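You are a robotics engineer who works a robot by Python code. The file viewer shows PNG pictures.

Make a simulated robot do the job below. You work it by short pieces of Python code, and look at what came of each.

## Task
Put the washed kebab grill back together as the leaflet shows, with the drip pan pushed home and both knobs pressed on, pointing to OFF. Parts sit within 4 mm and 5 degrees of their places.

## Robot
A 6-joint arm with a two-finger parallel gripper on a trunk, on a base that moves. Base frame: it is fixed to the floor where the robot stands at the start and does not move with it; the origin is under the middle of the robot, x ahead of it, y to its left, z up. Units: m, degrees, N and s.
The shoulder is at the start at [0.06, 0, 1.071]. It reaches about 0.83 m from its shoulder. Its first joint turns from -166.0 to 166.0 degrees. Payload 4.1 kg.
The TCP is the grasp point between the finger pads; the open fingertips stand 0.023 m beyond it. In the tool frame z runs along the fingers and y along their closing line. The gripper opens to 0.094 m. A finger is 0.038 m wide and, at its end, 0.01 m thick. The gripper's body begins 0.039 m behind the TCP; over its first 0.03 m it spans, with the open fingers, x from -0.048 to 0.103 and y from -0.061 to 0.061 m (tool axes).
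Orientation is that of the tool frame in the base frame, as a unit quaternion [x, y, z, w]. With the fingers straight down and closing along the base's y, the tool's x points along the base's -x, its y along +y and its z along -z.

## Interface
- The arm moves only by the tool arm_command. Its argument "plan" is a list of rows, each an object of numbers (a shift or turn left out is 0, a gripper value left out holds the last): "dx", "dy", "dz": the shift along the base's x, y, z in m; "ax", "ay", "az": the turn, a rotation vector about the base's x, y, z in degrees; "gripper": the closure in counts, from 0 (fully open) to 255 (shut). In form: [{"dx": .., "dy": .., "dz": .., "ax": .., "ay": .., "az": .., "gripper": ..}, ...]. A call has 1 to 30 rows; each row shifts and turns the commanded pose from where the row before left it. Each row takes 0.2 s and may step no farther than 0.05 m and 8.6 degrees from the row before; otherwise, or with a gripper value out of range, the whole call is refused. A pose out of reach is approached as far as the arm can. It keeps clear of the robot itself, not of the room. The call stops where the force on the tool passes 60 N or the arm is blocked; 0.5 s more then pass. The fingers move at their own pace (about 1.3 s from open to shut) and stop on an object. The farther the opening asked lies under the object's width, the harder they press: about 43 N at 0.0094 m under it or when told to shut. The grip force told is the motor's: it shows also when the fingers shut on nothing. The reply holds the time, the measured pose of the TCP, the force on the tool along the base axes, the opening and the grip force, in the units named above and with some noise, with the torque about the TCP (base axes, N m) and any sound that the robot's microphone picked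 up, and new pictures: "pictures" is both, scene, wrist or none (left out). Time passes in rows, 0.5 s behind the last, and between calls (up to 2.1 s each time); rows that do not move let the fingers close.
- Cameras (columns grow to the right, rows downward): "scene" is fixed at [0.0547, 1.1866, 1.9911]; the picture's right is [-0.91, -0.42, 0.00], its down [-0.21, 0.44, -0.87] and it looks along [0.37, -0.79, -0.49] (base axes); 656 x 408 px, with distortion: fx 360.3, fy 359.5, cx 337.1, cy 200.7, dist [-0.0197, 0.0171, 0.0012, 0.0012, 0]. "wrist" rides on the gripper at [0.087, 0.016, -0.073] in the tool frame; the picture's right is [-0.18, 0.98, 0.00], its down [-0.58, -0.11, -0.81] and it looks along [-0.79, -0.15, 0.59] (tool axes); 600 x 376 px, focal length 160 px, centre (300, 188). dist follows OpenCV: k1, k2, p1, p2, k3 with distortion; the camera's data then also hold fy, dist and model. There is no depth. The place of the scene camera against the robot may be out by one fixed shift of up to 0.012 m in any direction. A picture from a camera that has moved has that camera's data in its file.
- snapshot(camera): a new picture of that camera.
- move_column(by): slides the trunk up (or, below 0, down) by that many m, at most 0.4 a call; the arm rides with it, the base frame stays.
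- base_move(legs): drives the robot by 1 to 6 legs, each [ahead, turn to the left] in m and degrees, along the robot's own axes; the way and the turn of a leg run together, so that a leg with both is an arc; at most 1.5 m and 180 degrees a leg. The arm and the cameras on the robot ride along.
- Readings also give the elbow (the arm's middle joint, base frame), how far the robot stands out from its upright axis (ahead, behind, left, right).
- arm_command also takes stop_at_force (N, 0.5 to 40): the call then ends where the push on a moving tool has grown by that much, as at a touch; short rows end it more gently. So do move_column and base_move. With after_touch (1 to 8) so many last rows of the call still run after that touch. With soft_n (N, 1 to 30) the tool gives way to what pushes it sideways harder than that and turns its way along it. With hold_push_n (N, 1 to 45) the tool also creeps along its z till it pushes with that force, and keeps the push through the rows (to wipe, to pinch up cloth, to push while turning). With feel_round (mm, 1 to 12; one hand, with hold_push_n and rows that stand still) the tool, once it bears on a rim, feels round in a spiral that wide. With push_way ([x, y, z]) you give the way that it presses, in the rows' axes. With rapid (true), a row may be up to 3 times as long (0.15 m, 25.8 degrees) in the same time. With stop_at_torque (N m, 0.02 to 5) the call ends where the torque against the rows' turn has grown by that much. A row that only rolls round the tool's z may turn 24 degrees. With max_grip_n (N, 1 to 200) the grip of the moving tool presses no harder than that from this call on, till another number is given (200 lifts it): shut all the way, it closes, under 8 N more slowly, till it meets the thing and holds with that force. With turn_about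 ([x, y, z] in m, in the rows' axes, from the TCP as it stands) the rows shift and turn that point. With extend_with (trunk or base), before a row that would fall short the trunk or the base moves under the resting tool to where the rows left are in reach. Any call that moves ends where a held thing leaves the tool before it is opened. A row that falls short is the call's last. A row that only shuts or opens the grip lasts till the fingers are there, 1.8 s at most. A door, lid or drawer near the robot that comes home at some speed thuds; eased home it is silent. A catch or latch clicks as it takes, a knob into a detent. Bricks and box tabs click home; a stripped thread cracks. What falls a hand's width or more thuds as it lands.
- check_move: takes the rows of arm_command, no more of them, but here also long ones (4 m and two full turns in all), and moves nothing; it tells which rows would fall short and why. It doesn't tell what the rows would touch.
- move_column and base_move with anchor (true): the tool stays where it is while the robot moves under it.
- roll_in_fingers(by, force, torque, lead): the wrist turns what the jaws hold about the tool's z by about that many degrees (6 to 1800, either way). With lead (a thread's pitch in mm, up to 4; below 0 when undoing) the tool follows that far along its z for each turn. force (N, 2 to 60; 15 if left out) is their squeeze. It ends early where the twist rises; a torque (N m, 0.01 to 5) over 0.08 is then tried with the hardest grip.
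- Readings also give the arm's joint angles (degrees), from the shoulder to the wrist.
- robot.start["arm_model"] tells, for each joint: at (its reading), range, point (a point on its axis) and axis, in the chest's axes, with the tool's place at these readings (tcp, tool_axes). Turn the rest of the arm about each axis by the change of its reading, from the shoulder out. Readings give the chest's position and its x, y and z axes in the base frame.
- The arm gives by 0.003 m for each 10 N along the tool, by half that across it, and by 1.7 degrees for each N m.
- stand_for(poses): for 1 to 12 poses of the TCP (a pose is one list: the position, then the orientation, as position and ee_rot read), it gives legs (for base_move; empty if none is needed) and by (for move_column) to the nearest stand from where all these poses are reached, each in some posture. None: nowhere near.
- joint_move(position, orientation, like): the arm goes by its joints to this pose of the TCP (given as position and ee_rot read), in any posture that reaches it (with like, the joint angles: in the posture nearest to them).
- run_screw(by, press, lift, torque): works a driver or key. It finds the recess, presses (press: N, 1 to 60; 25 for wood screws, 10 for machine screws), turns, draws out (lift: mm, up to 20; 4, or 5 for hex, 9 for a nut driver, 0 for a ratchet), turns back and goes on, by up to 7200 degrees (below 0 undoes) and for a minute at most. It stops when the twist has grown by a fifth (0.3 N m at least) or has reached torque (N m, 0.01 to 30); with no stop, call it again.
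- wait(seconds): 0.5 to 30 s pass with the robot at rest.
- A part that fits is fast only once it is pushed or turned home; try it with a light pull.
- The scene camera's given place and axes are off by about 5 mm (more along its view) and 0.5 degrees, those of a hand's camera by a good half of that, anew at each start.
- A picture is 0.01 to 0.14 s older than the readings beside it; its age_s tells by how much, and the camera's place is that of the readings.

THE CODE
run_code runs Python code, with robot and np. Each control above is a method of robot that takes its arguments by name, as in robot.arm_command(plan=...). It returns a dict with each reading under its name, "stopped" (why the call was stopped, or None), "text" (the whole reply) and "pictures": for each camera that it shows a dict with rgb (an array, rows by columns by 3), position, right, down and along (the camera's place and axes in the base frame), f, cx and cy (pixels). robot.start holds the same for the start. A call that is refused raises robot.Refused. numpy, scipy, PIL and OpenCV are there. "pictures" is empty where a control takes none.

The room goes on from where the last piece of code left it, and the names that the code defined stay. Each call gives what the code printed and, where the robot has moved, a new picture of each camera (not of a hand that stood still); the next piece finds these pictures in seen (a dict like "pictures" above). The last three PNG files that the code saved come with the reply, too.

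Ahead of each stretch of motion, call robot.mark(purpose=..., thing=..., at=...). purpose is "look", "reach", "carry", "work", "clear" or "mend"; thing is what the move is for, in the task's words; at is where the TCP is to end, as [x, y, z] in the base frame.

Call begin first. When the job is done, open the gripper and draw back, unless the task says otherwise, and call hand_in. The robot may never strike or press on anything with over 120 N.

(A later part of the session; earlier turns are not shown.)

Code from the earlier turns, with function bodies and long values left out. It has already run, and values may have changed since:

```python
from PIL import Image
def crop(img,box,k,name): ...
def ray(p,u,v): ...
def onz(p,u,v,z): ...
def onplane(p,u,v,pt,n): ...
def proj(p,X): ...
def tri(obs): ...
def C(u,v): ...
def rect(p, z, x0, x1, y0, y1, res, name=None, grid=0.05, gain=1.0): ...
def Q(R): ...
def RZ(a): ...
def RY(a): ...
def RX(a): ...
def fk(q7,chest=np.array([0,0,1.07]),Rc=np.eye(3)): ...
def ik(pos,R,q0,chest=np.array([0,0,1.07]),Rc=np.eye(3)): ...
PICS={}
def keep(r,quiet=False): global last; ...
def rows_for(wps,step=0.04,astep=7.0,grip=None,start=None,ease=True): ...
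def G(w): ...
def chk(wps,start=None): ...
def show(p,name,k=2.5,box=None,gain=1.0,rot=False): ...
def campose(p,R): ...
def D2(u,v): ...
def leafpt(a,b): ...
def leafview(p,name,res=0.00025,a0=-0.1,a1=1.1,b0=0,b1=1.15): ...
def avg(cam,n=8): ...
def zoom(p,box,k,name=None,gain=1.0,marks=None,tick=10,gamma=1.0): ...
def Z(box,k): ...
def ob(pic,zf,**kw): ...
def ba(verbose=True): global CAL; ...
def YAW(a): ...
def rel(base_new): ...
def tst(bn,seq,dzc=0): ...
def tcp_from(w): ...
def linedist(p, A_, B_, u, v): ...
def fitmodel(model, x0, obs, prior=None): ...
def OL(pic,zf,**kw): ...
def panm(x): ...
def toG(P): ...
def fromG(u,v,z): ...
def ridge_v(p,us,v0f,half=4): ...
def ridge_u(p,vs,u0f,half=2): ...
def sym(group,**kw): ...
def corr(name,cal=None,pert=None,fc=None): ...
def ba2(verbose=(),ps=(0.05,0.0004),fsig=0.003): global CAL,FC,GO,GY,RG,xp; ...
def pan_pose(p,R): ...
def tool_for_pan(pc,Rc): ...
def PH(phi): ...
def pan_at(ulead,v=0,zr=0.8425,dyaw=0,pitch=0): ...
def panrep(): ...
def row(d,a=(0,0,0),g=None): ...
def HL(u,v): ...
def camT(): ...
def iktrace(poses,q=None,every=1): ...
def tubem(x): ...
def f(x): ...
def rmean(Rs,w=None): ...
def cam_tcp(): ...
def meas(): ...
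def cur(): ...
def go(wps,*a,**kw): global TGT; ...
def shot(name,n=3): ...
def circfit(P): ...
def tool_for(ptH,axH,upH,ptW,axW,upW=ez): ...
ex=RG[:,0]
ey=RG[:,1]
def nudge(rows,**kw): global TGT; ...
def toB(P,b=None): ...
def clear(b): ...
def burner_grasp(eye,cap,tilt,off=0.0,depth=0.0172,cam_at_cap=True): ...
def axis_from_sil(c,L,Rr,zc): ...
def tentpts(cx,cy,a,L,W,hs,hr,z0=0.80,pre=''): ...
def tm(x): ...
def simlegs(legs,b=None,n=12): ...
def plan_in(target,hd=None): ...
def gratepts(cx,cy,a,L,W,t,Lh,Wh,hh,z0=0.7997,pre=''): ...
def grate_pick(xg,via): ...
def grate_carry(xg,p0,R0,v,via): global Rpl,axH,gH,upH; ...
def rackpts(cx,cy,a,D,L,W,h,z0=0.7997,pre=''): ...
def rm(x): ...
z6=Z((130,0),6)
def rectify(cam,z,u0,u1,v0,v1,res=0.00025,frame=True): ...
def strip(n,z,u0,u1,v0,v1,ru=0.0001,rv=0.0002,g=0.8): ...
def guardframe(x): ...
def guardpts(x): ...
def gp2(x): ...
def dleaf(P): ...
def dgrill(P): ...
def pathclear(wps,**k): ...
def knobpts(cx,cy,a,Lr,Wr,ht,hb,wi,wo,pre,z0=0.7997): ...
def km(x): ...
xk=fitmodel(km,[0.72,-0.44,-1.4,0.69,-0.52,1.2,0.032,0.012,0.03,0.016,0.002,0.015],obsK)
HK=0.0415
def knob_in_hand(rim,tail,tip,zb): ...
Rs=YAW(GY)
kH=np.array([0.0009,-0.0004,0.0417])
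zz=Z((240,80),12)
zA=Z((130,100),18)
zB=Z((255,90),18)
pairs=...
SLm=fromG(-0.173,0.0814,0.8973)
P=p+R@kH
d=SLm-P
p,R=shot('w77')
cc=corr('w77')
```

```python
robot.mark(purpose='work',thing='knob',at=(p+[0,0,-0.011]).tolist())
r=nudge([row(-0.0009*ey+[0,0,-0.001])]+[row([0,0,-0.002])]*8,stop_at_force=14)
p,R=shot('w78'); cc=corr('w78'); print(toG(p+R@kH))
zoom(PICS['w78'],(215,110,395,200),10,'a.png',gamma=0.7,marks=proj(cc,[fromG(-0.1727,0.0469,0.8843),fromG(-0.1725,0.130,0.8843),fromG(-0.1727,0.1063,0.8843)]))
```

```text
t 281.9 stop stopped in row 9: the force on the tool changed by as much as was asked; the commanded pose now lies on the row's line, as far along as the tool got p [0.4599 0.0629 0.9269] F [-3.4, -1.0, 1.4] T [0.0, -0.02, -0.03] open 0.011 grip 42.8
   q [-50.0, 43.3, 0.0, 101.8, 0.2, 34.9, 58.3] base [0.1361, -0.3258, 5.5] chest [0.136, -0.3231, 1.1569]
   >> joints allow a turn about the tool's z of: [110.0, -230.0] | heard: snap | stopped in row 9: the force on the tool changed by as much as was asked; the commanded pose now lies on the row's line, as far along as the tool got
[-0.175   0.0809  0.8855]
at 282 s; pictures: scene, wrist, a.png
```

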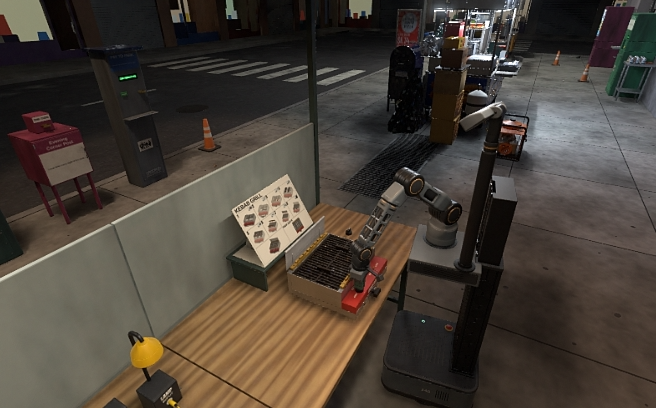

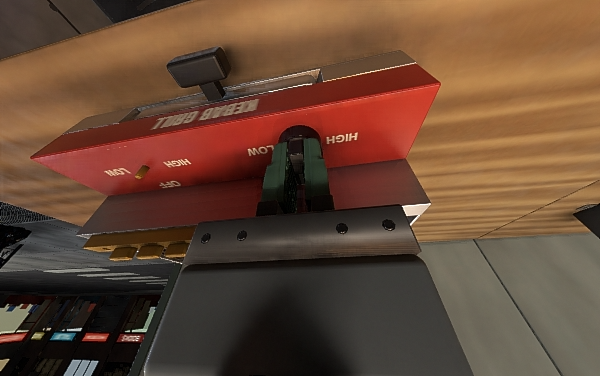

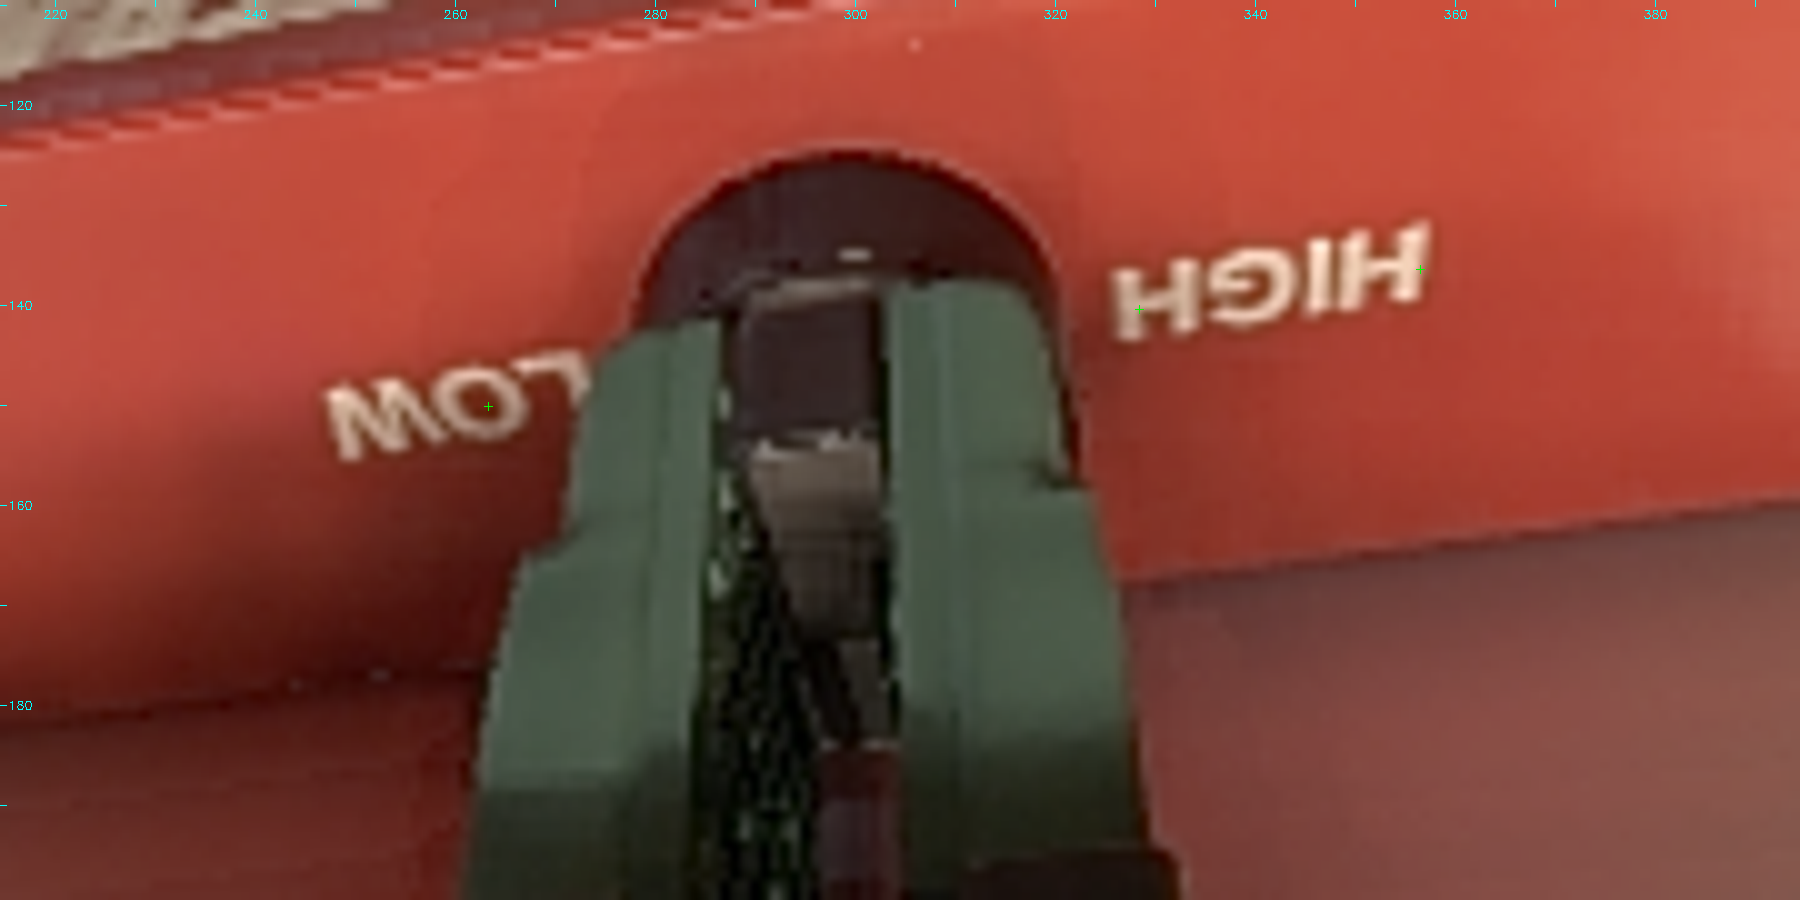

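```python
r=nudge([row([0,0,0.001])]*2+[row([0,0,0])]*2)
p,R=shot('w79'); print(toG(p+R@kH), np.degrees(np.arctan2(-R[1,0],-R[0,0])))
a=zoom(PICS['w79'],(240,110,365,200),7,gamma=0.7); b=zoom(PICS['w78'],(240,110,365,200),7,gamma=0.7)
Image.fromarray(np.hstack([a,b])).save('a.png')
```

```text
t 282.8 stop None p [0.4599 0.0629 0.9269] F [-3.3, -0.4, -1.0] T [0.06, -0.15, -0.03] open 0.011 grip 43.4
   q [-50.0, 43.3, 0.0, 101.8, 0.2, 34.9, 58.3] base [0.1362, -0.3258, 5.5] chest [0.1361, -0.323, 1.157]
   >> mean force: [-2.83, -1.02, -1.68] | joints allow a turn about the tool's z of: [110.0, -230.0]
[-0.175   0.0809  0.8865] -3.1836500850261666
at 283 s; pictures: scene, wrist, a.png
```

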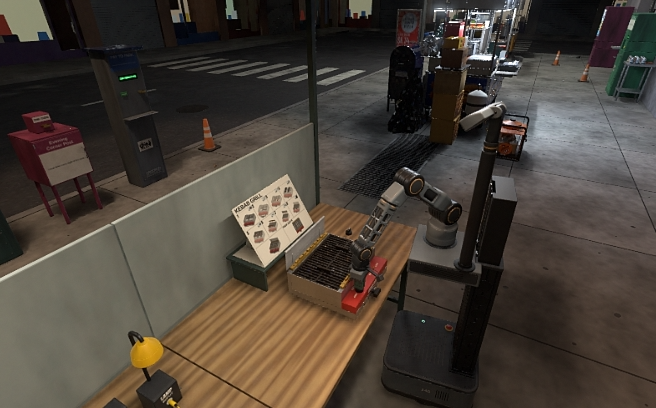

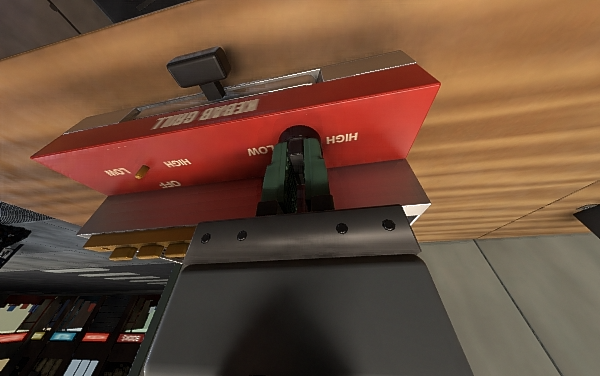

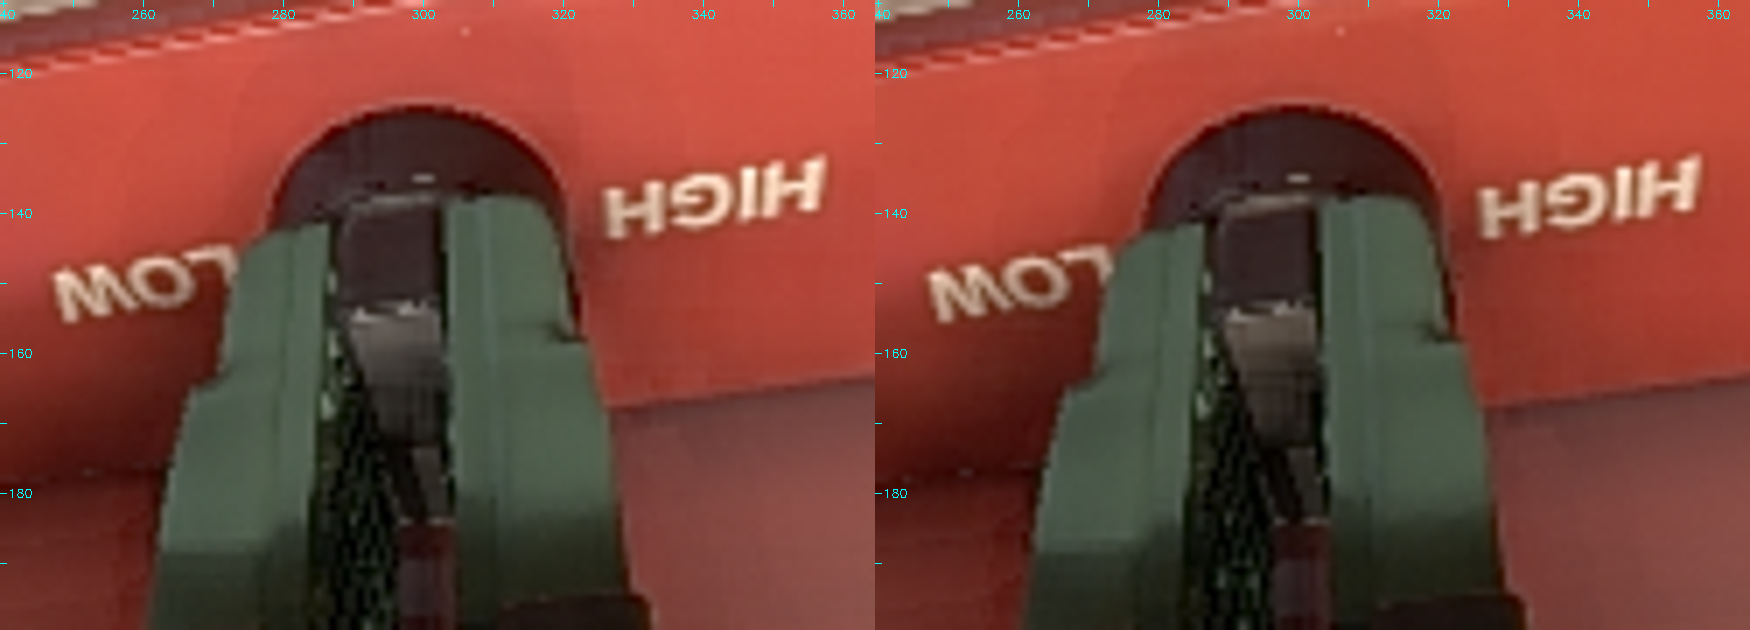

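```python
r=nudge([row([0,0,0.0008])]*2+[row([0,0,0])]*2)
p,R=shot('w80'); print(toG(p+R@kH))
a=zoom(PICS['w80'],(240,110,365,200),7,gamma=0.7)
Image.fromarray(np.hstack([a,b])).save('a.png')
```

```text
t 283.7 stop None p [0.4599 0.0629 0.9269] F [-3.2, -0.1, -7.5] T [0.04, -0.05, -0.01] open 0.011 grip 43.4
   q [-50.0, 43.3, 0.0, 101.9, 0.2, 34.9, 58.3] base [0.1361, -0.3258, 5.5] chest [0.1363, -0.3228, 1.1569]
   >> mean force: [-2.77, -1.58, -7.41] | joints allow a turn about the tool's z of: [110.0, -230.0]
[-0.175   0.0808  0.8868]
at 284 s; pictures: scene, wrist, a.png
```

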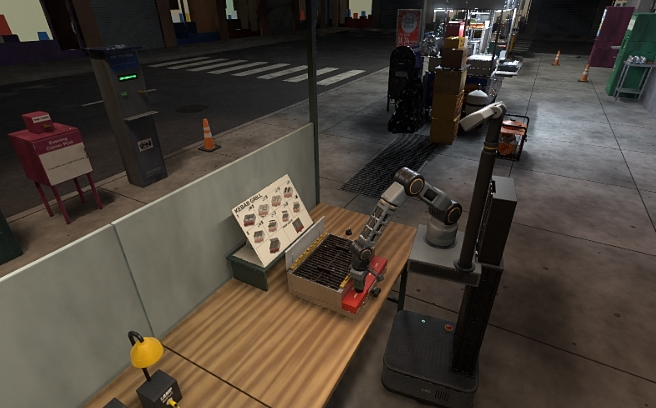

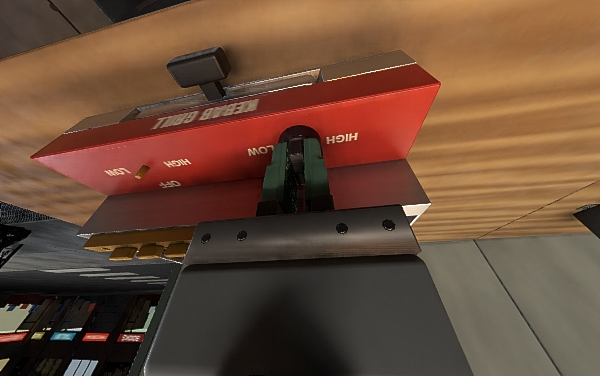

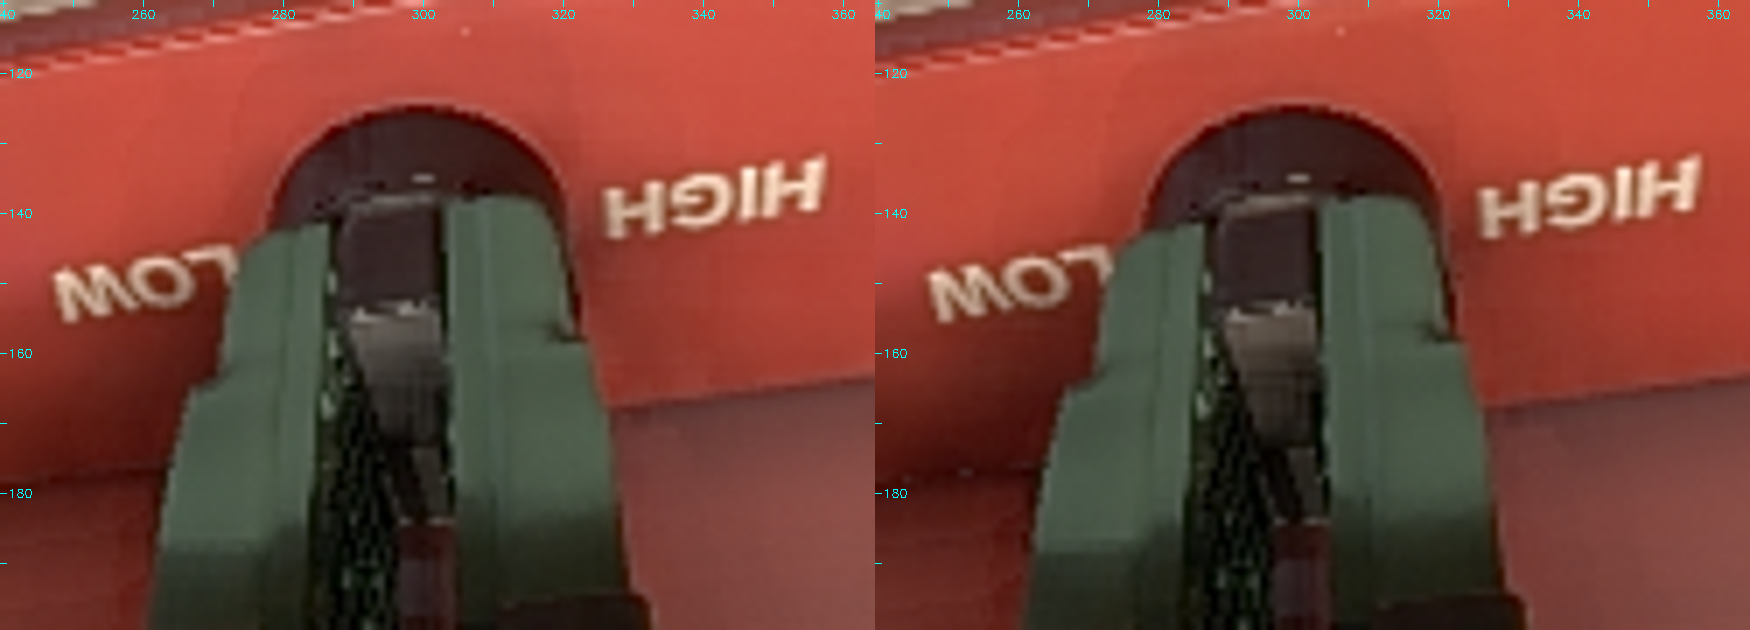

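```python
p,R=cur()
robot.mark(purpose='clear',thing='knob',at=(p+[0,0,0.06]).tolist())
r=nudge([row([0,0,-0.0015],g=G(0.036)),row([0,0,0]),row([0,0,0])])
p,R=cur()
kA=np.array([xk[0],xk[1],0.7997]); aA=np.degrees(xk[2]); RKA=YAW(aA)
robot.mark(purpose='reach',thing='second knob',at=(kA+[0,0,HK]).tolist())
wps=[(p+[0,0,0.04],R),(p+[0.005,-0.07,0.085],RZ(-5)@R),(np.array([0.55,-0.25,1.015]),YAW(-40)),(np.array([0.69,-0.41,0.955]),YAW(-80)),(kA+[0,0,HK+0.035],RKA)]
r=go(wps,step=0.04,astep=7.5)
p,R=shot('w81'); cc=corr('w81'); m=km(xk)
zoom(PICS['w81'],(240,60,360,220),9,'a.png',gamma=0.6,marks=proj(cc,[v for k,v in m.items() if k[0]=='A']))
s=avg('scene',3); zoom(s,(330,240,400,320),14,'b.png',gamma=0.8)
```

```text
t 284.7 stop None p [0.4608 0.0637 0.9301] F [-0.3, -0.7, -0.1] T [-0.02, 0.03, 0.0] open 0.0358 grip 0.1
   q [-50.0, 43.2, 0.0, 101.6, 0.2, 35.2, 58.2] base [0.1362, -0.3258, 5.5] chest [0.1364, -0.323, 1.157]
   >> mean force: [-0.64, -0.64, -1.15] | joints allow a turn about the tool's z of: [110.0, -230.0]
t 288.9 stop None p [ 0.7202 -0.4354  0.8765] F [0.0, -0.1, -0.3] T [-0.01, -0.01, 0.03] open 0.0358 grip 0.0
   q [17.9, 59.7, 0.0, 79.0, 0.6, 41.2, 76.0] base [0.1361, -0.3258, 5.5] chest [0.1364, -0.3231, 1.157]
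   >> joints allow a turn about the tool's z of: [90.0, -250.0]
at 289 s; pictures: scene, wrist, a.png, b.png
```

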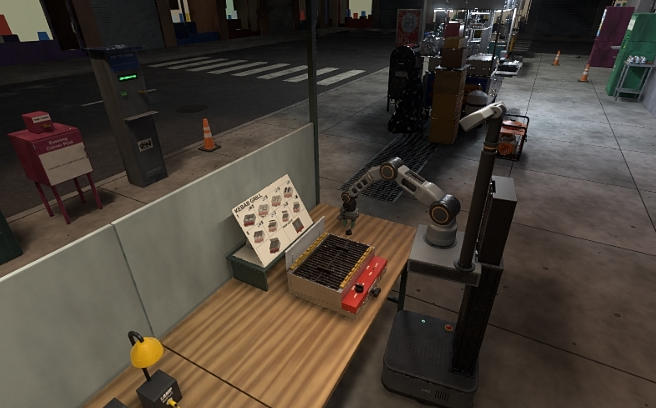

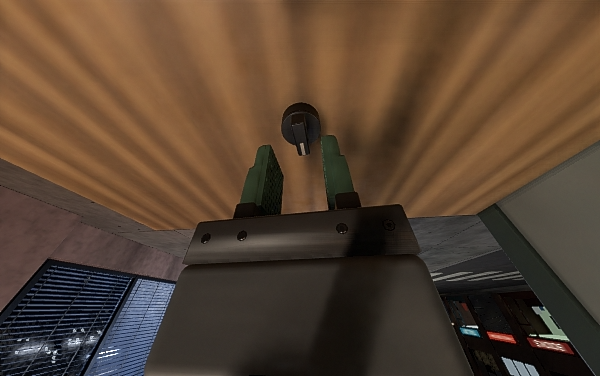

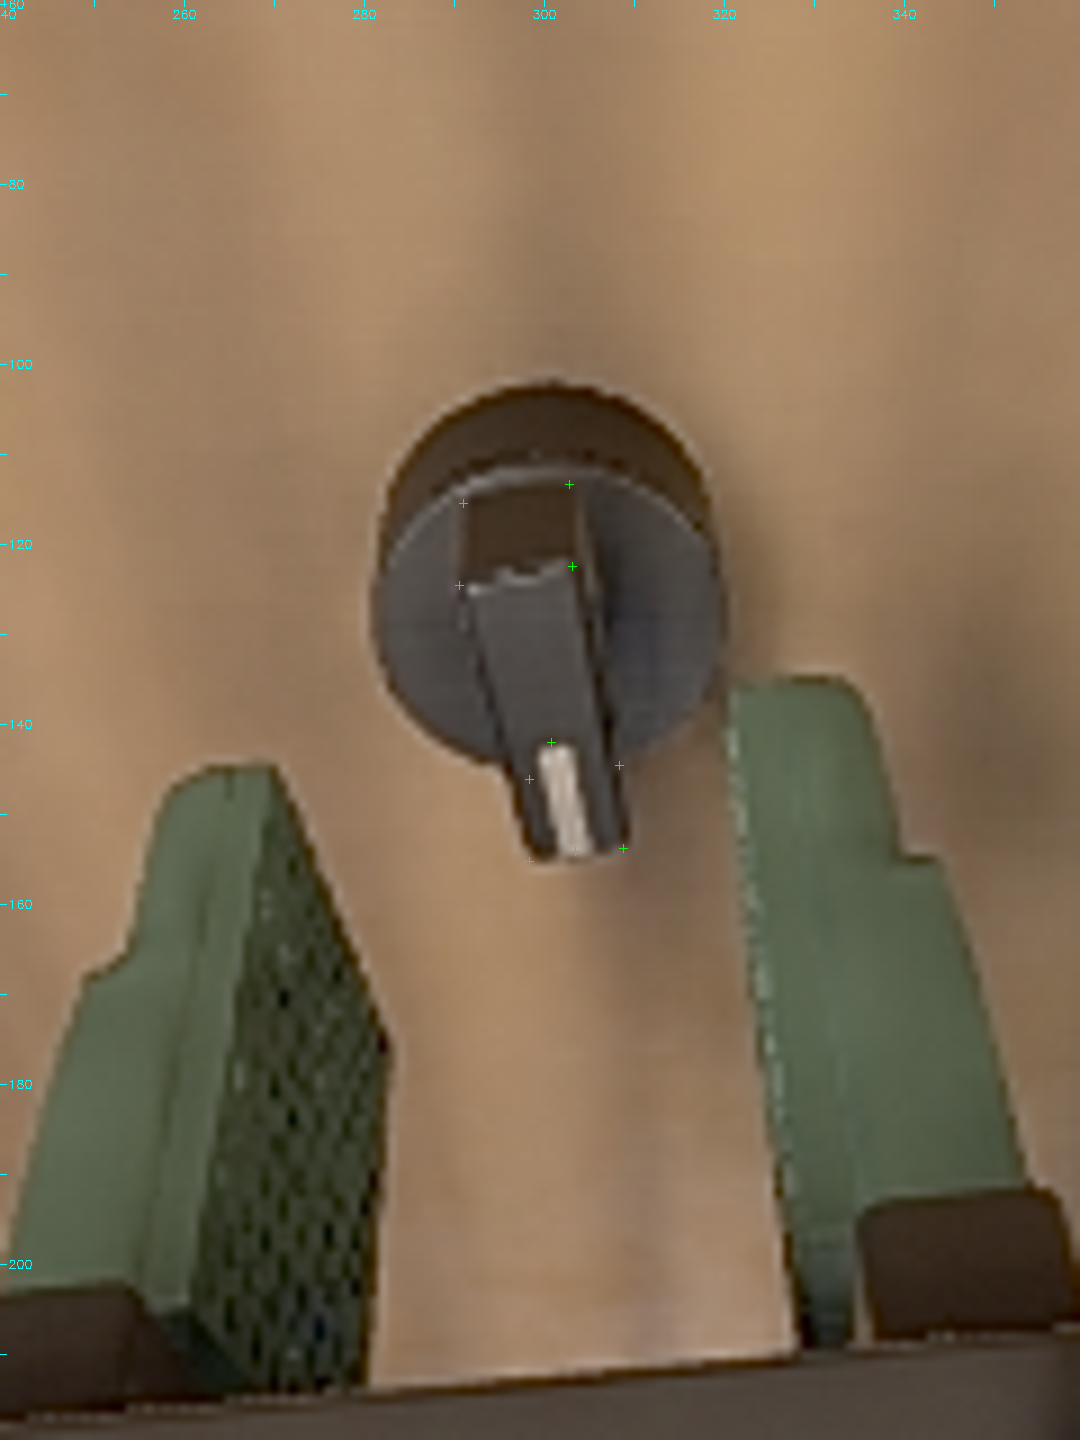

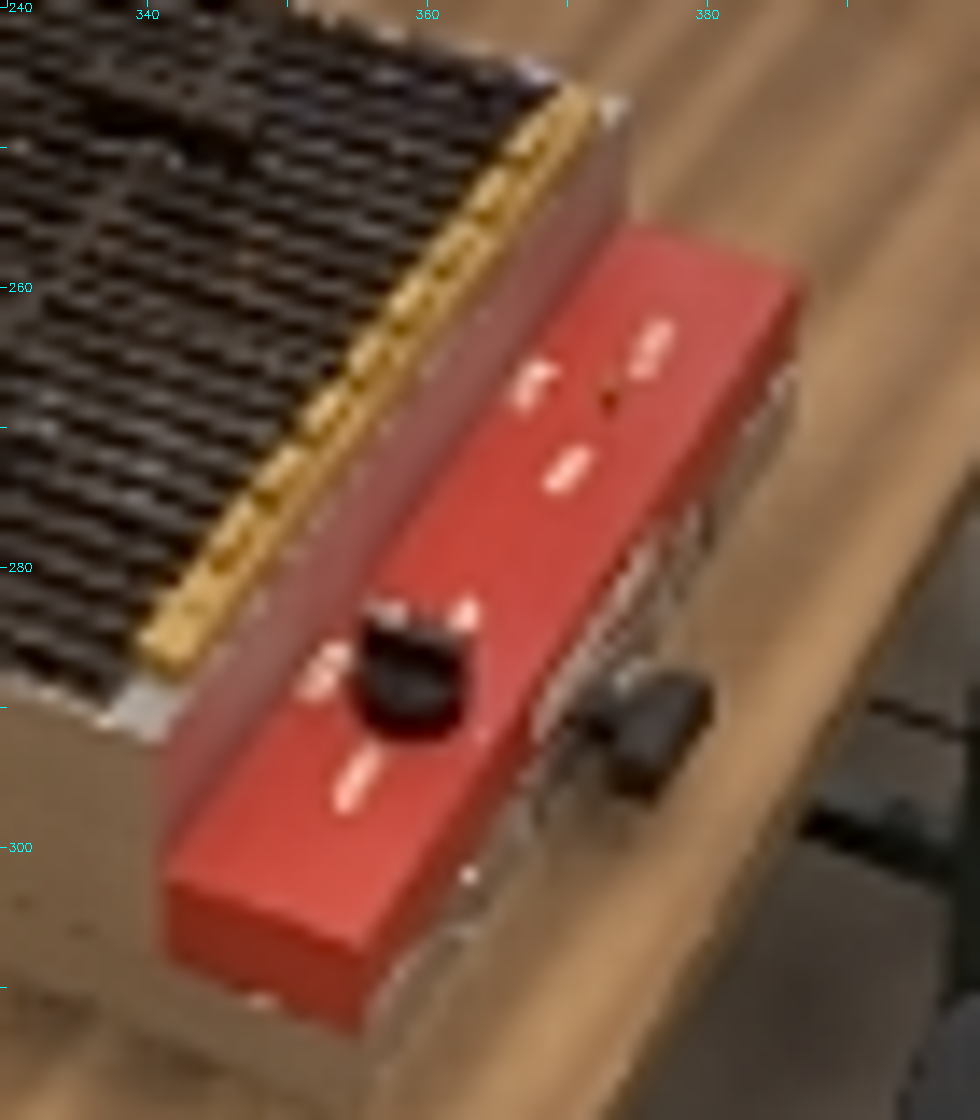

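```python
pk=kA+[0,0,HK]+RKA@[0.0003,0.0002,0]
r=go([(pk+[0,0,0.008],RKA)],step=0.015)
r=go([(pk,RKA)],step=0.004,stop_at_force=4)
if not r['stopped']:
    r=nudge([row([0,0,0],g=255)])
    p,R=shot('w82'); print(p,R)
    a=zoom(PICS['w82'],(260,110,335,200),12,gamma=0.55); b=zoom(PICS['w75'],(260,110,335,200),12,gamma=0.55)
    Image.fromarray(np.hstack([a,b])).save('a.png')
```

```text
t 289.7 stop None p [ 0.7227 -0.4336  0.8495] F [0.1, -0.3, 0.2] T [-0.03, 0.02, -0.02] open 0.0358 grip 0.0
   q [17.7, 63.7, 0.0, 76.7, 0.0, 39.3, 76.5] base [0.1362, -0.3258, 5.5] chest [0.1366, -0.323, 1.157]
   >> joints allow a turn about the tool's z of: [90.0, -250.0]
t 290.9 stop None p [ 0.7223 -0.4349  0.8403] F [-0.7, 0.2, 0.0] T [0.01, -0.02, -0.01] open 0.0358 grip 0.0
   q [17.7, 65.1, 0.0, 75.8, 0.0, 38.8, 76.5] base [0.1362, -0.3258, 5.5] chest [0.1364, -0.3231, 1.157]
   >> joints allow a turn about the tool's z of: [90.0, -250.0]
t 292.1 stop None p [ 0.7224 -0.4349  0.8402] F [0.0, -0.2, 0.6] T [0.01, 0.03, -0.02] open 0.0107 grip 43.2
   q [17.7, 65.1, 0.0, 75.7, 0.0, 38.8, 76.5] base [0.1362, -0.3258, 5.5] chest [0.1364, -0.3231, 1.157]
   >> mean force: [0.0, 0.12, -0.3] | joints allow a turn about the tool's z of: [90.0, -250.0]
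[ 0.7229 -0.4352  0.8404] [[-0.0184  0.9998  0.0028]
 [ 0.9998  0.0184 -0.0013]
 [-0.0013  0.0028 -1.    ]]
at 292 s; pictures: scene, wrist, a.png
```

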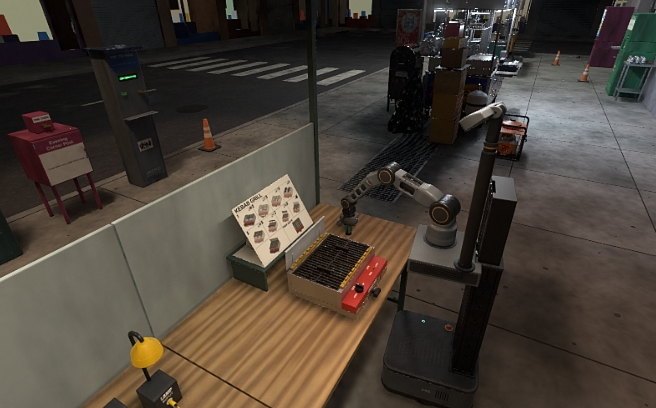

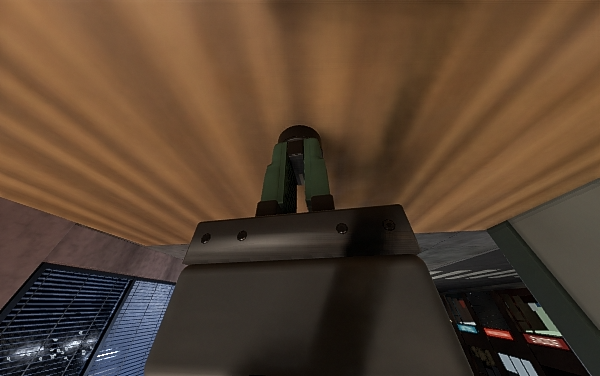

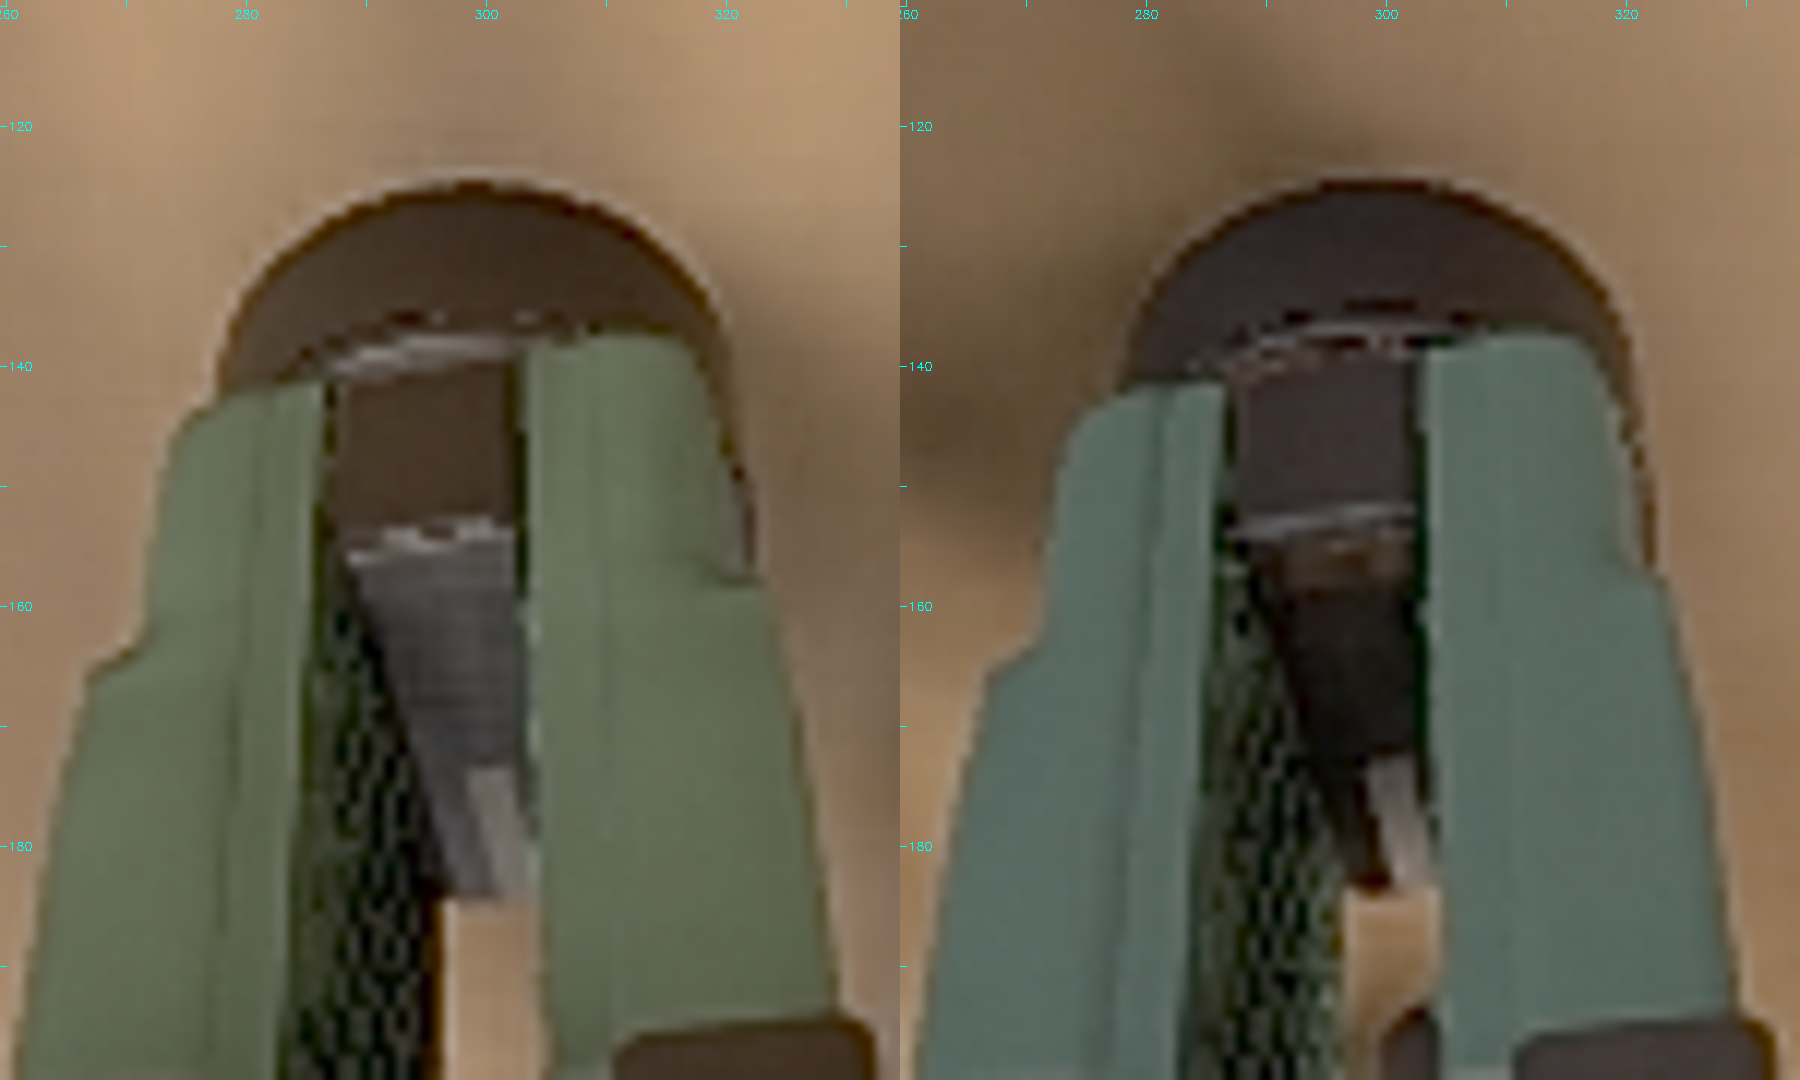

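```python
kH2=np.array([0.0012,-0.0004,0.0407]); SR=fromG(-0.174,-0.079,0.8973); pst=SR-Rs@kH2
robot.mark(purpose='carry',thing='second knob',at=(pst+[0,0,-0.012]).tolist())
wps=[(p+[-0.005,0.002,0.04],R),(np.array([0.62,-0.385,0.975]),YAW(-62)),(np.array([0.49,-0.255,1.02]),YAW(-22)),(pst+[0,-0.02,0.062],Rs),(pst+[0,0,0.047],Rs)]
rows,poses=rows_for(wps,0.04,7)
print([round(dgrill(p_+R_@kH2),3) for p_,R_ in poses])
r=go(wps,step=0.04,astep=7)
p,R=shot('w83'); cc=corr('w83')
zoom(PICS['w83'],(255,90,355,130),18,'a.png',gamma=0.8,marks=proj(cc,[SR,SR-[0,0,0.013]]))
zoom(PICS['w83'],(400,50,560,140),11,'b.png',gamma=0.7)
print(toG(p+R@kH2),R)
```

```text
[np.float64(0.219), np.float64(0.216), np.float64(0.208), np.float64(0.196), np.float64(0.182), np.float64(0.168), np.float64(0.151), np.float64(0.132), np.float64(0.111), np.float64(0.088), np.float64(0.064), np.float64(0.033), np.float64(0.025), np.float64(0.031), np.float64(0.035), np.float64(0.036)]
t 295.8 stop None p [ 0.4513 -0.0968  0.9848] F [1.1, -0.1, 0.1] T [-0.01, 0.01, 0.01] open 0.0107 grip 43.0
   q [-35.6, 20.2, 0.0, 130.5, 0.1, 29.4, 43.8] base [0.1361, -0.3258, 5.5] chest [0.1363, -0.3231, 1.157]
   >> joints allow a turn about the tool's z of: [130.0, -210.0]
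[-0.1742 -0.0792  0.9441] [[-0.9984  0.0562 -0.0007]
 [ 0.0562  0.9984 -0.0006]
 [ 0.0007 -0.0006 -1.    ]]
at 296 s; pictures: scene, wrist, a.png, b.png
```

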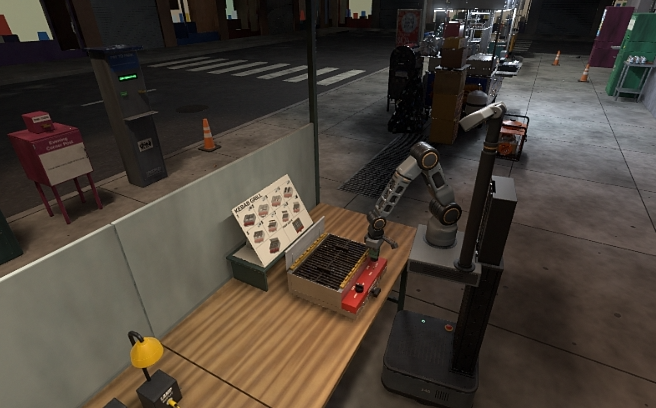

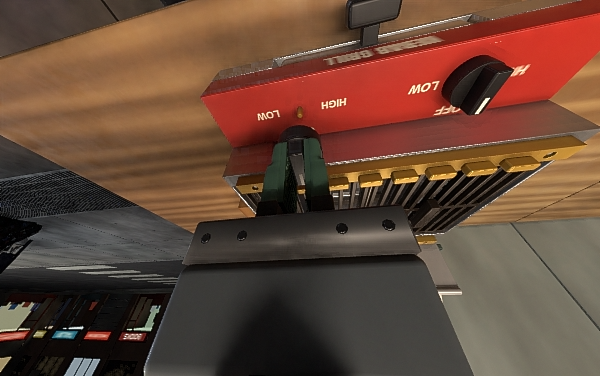

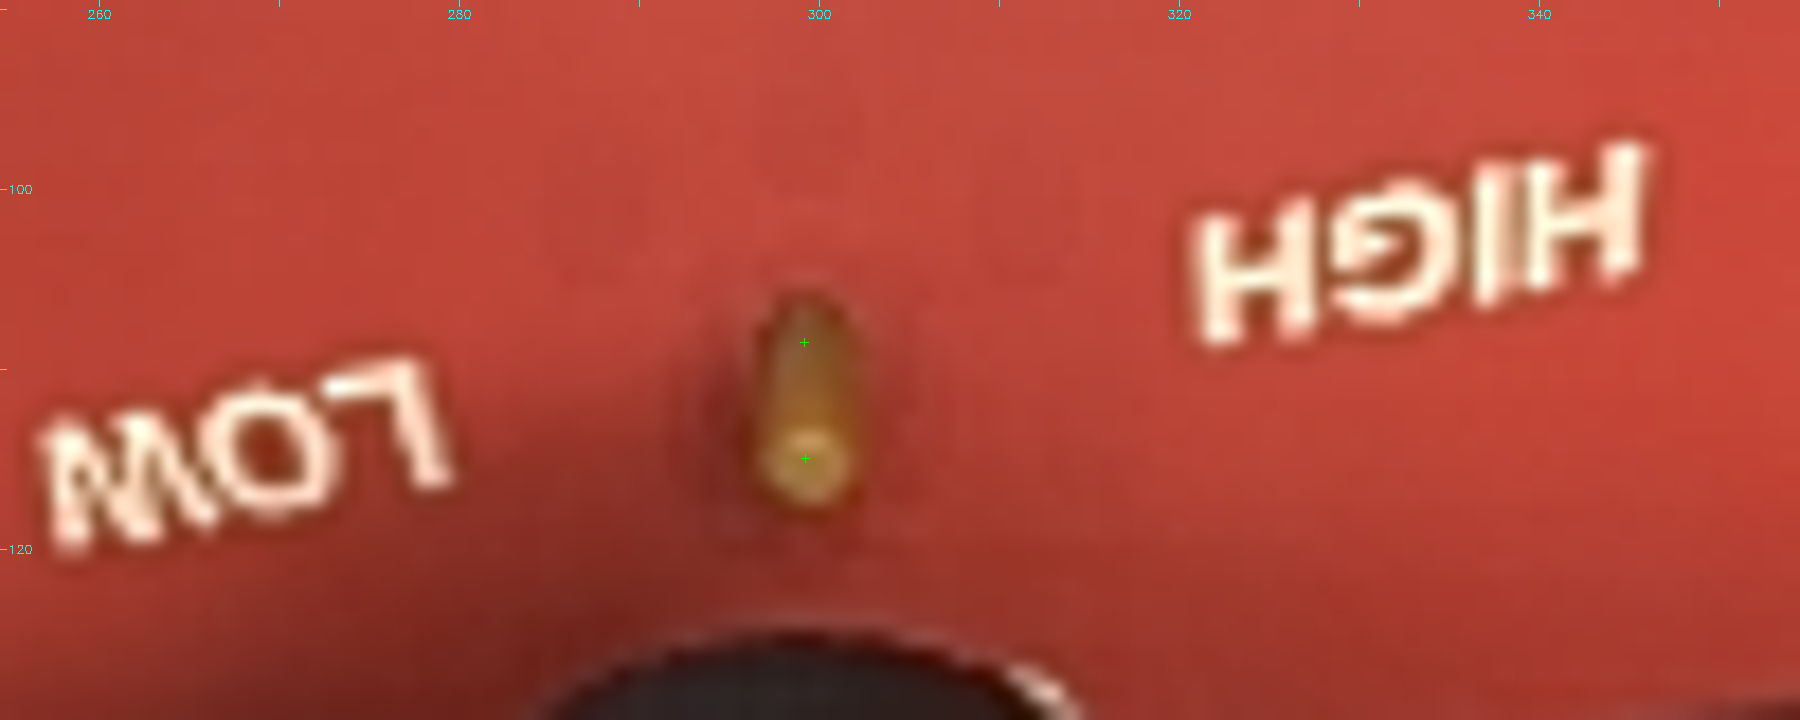

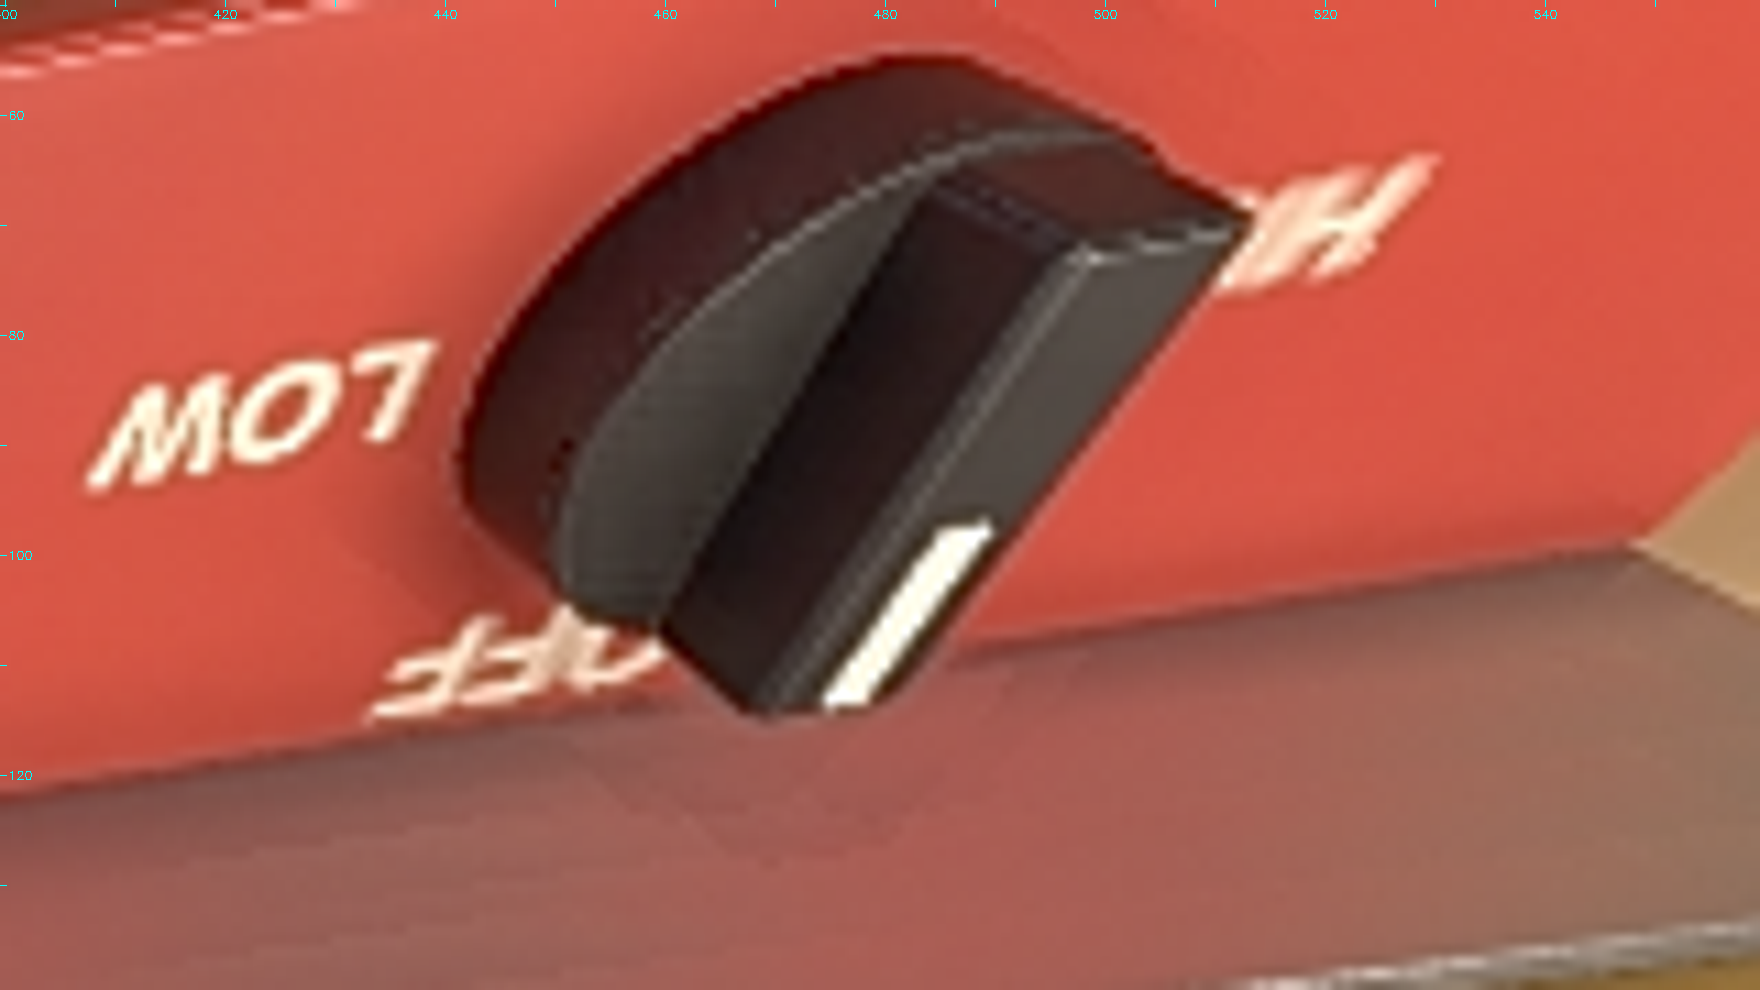

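```python
z11=Z((400,50),11)
A=onz(cc,*z11(1160,247),0.9152); B=onz(cc,*z11(845,708),0.9157); print('left knob pointer vs rear',np.degrees(np.arctan2((B-A)@ey,(B-A)@ex)),toG((A+B)/2))
P=p+R@kH2; d=fromG(-0.1745,-0.0791,0.8973)-P
r=go([(p+[d[0],d[1],-0.018],Rs),(p+[d[0],d[1],d[2]+0.005],Rs)],step=0.015)
r=nudge([row([0,0,-0.002])]*5,stop_at_force=6)
p,R=cur(); print(toG(p+R@kH2))
if not r['stopped']:
    robot.mark(purpose='work',thing='second knob',at=(p+[0,0,-0.008]).tolist())
    r=nudge([row([0,0,-0.002])]*7,stop_at_force=14)
p,R=shot('w84'); print(toG(p+R@kH2))
a=zoom(PICS['w84'],(240,110,365,200),7,gamma=0.7); b=zoom(PICS['w78'],(240,110,365,200),7,gamma=0.7)
Image.fromarray(np.hstack([a,b])).save('a.png')
```

```text
left knob pointer vs rear 2.103500742049579 [-0.1726  0.0834  0.9154]
t 297.0 stop None p [ 0.452  -0.0968  0.9438] F [-0.8, -0.5, -0.1] T [-0.01, 0.01, 0.03] open 0.0107 grip 42.9
   q [-35.6, 27.4, 0.0, 130.1, 0.2, 22.6, 43.8] base [0.1362, -0.3258, 5.5] chest [0.1363, -0.323, 1.157]
   >> joints allow a turn about the tool's z of: [130.0, -210.0]
t 298.3 stop None p [ 0.452  -0.0967  0.9337] F [-0.2, 0.2, -1.1] T [0.0, 0.0, 0.01] open 0.0107 grip 43.0
   q [-35.7, 29.1, 0.0, 129.9, 0.2, 21.1, 43.9] base [0.1362, -0.3258, 5.5] chest [0.1364, -0.323, 1.157]
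   >> joints allow a turn about the tool's z of: [130.0, -210.0]
[-0.1742 -0.079   0.8927]
t 300.4 stop stopped in row 7: the force on the tool changed by as much as was asked; the commanded pose now lies on the row's line, as far along as the tool got p [ 0.4512 -0.0962  0.9264] F [-2.1, 1.9, -0.5] T [0.08, -0.03, 0.03] open 0.0107 grip 42.9
   q [-35.6, 30.5, 0.0, 129.9, 0.3, 19.6, 43.7] base [0.1362, -0.3258, 5.5] chest [0.1361, -0.3228, 1.1569]
   >> joints allow a turn about the tool's z of: [130.0, -210.0] | heard: snap | stopped in row 7: the force on the tool changed by as much as was asked; the commanded pose now lies on the row's line, as far along as the tool got
[-0.1747 -0.079   0.8851]
at 300 s; pictures: scene, wrist, a.png
```

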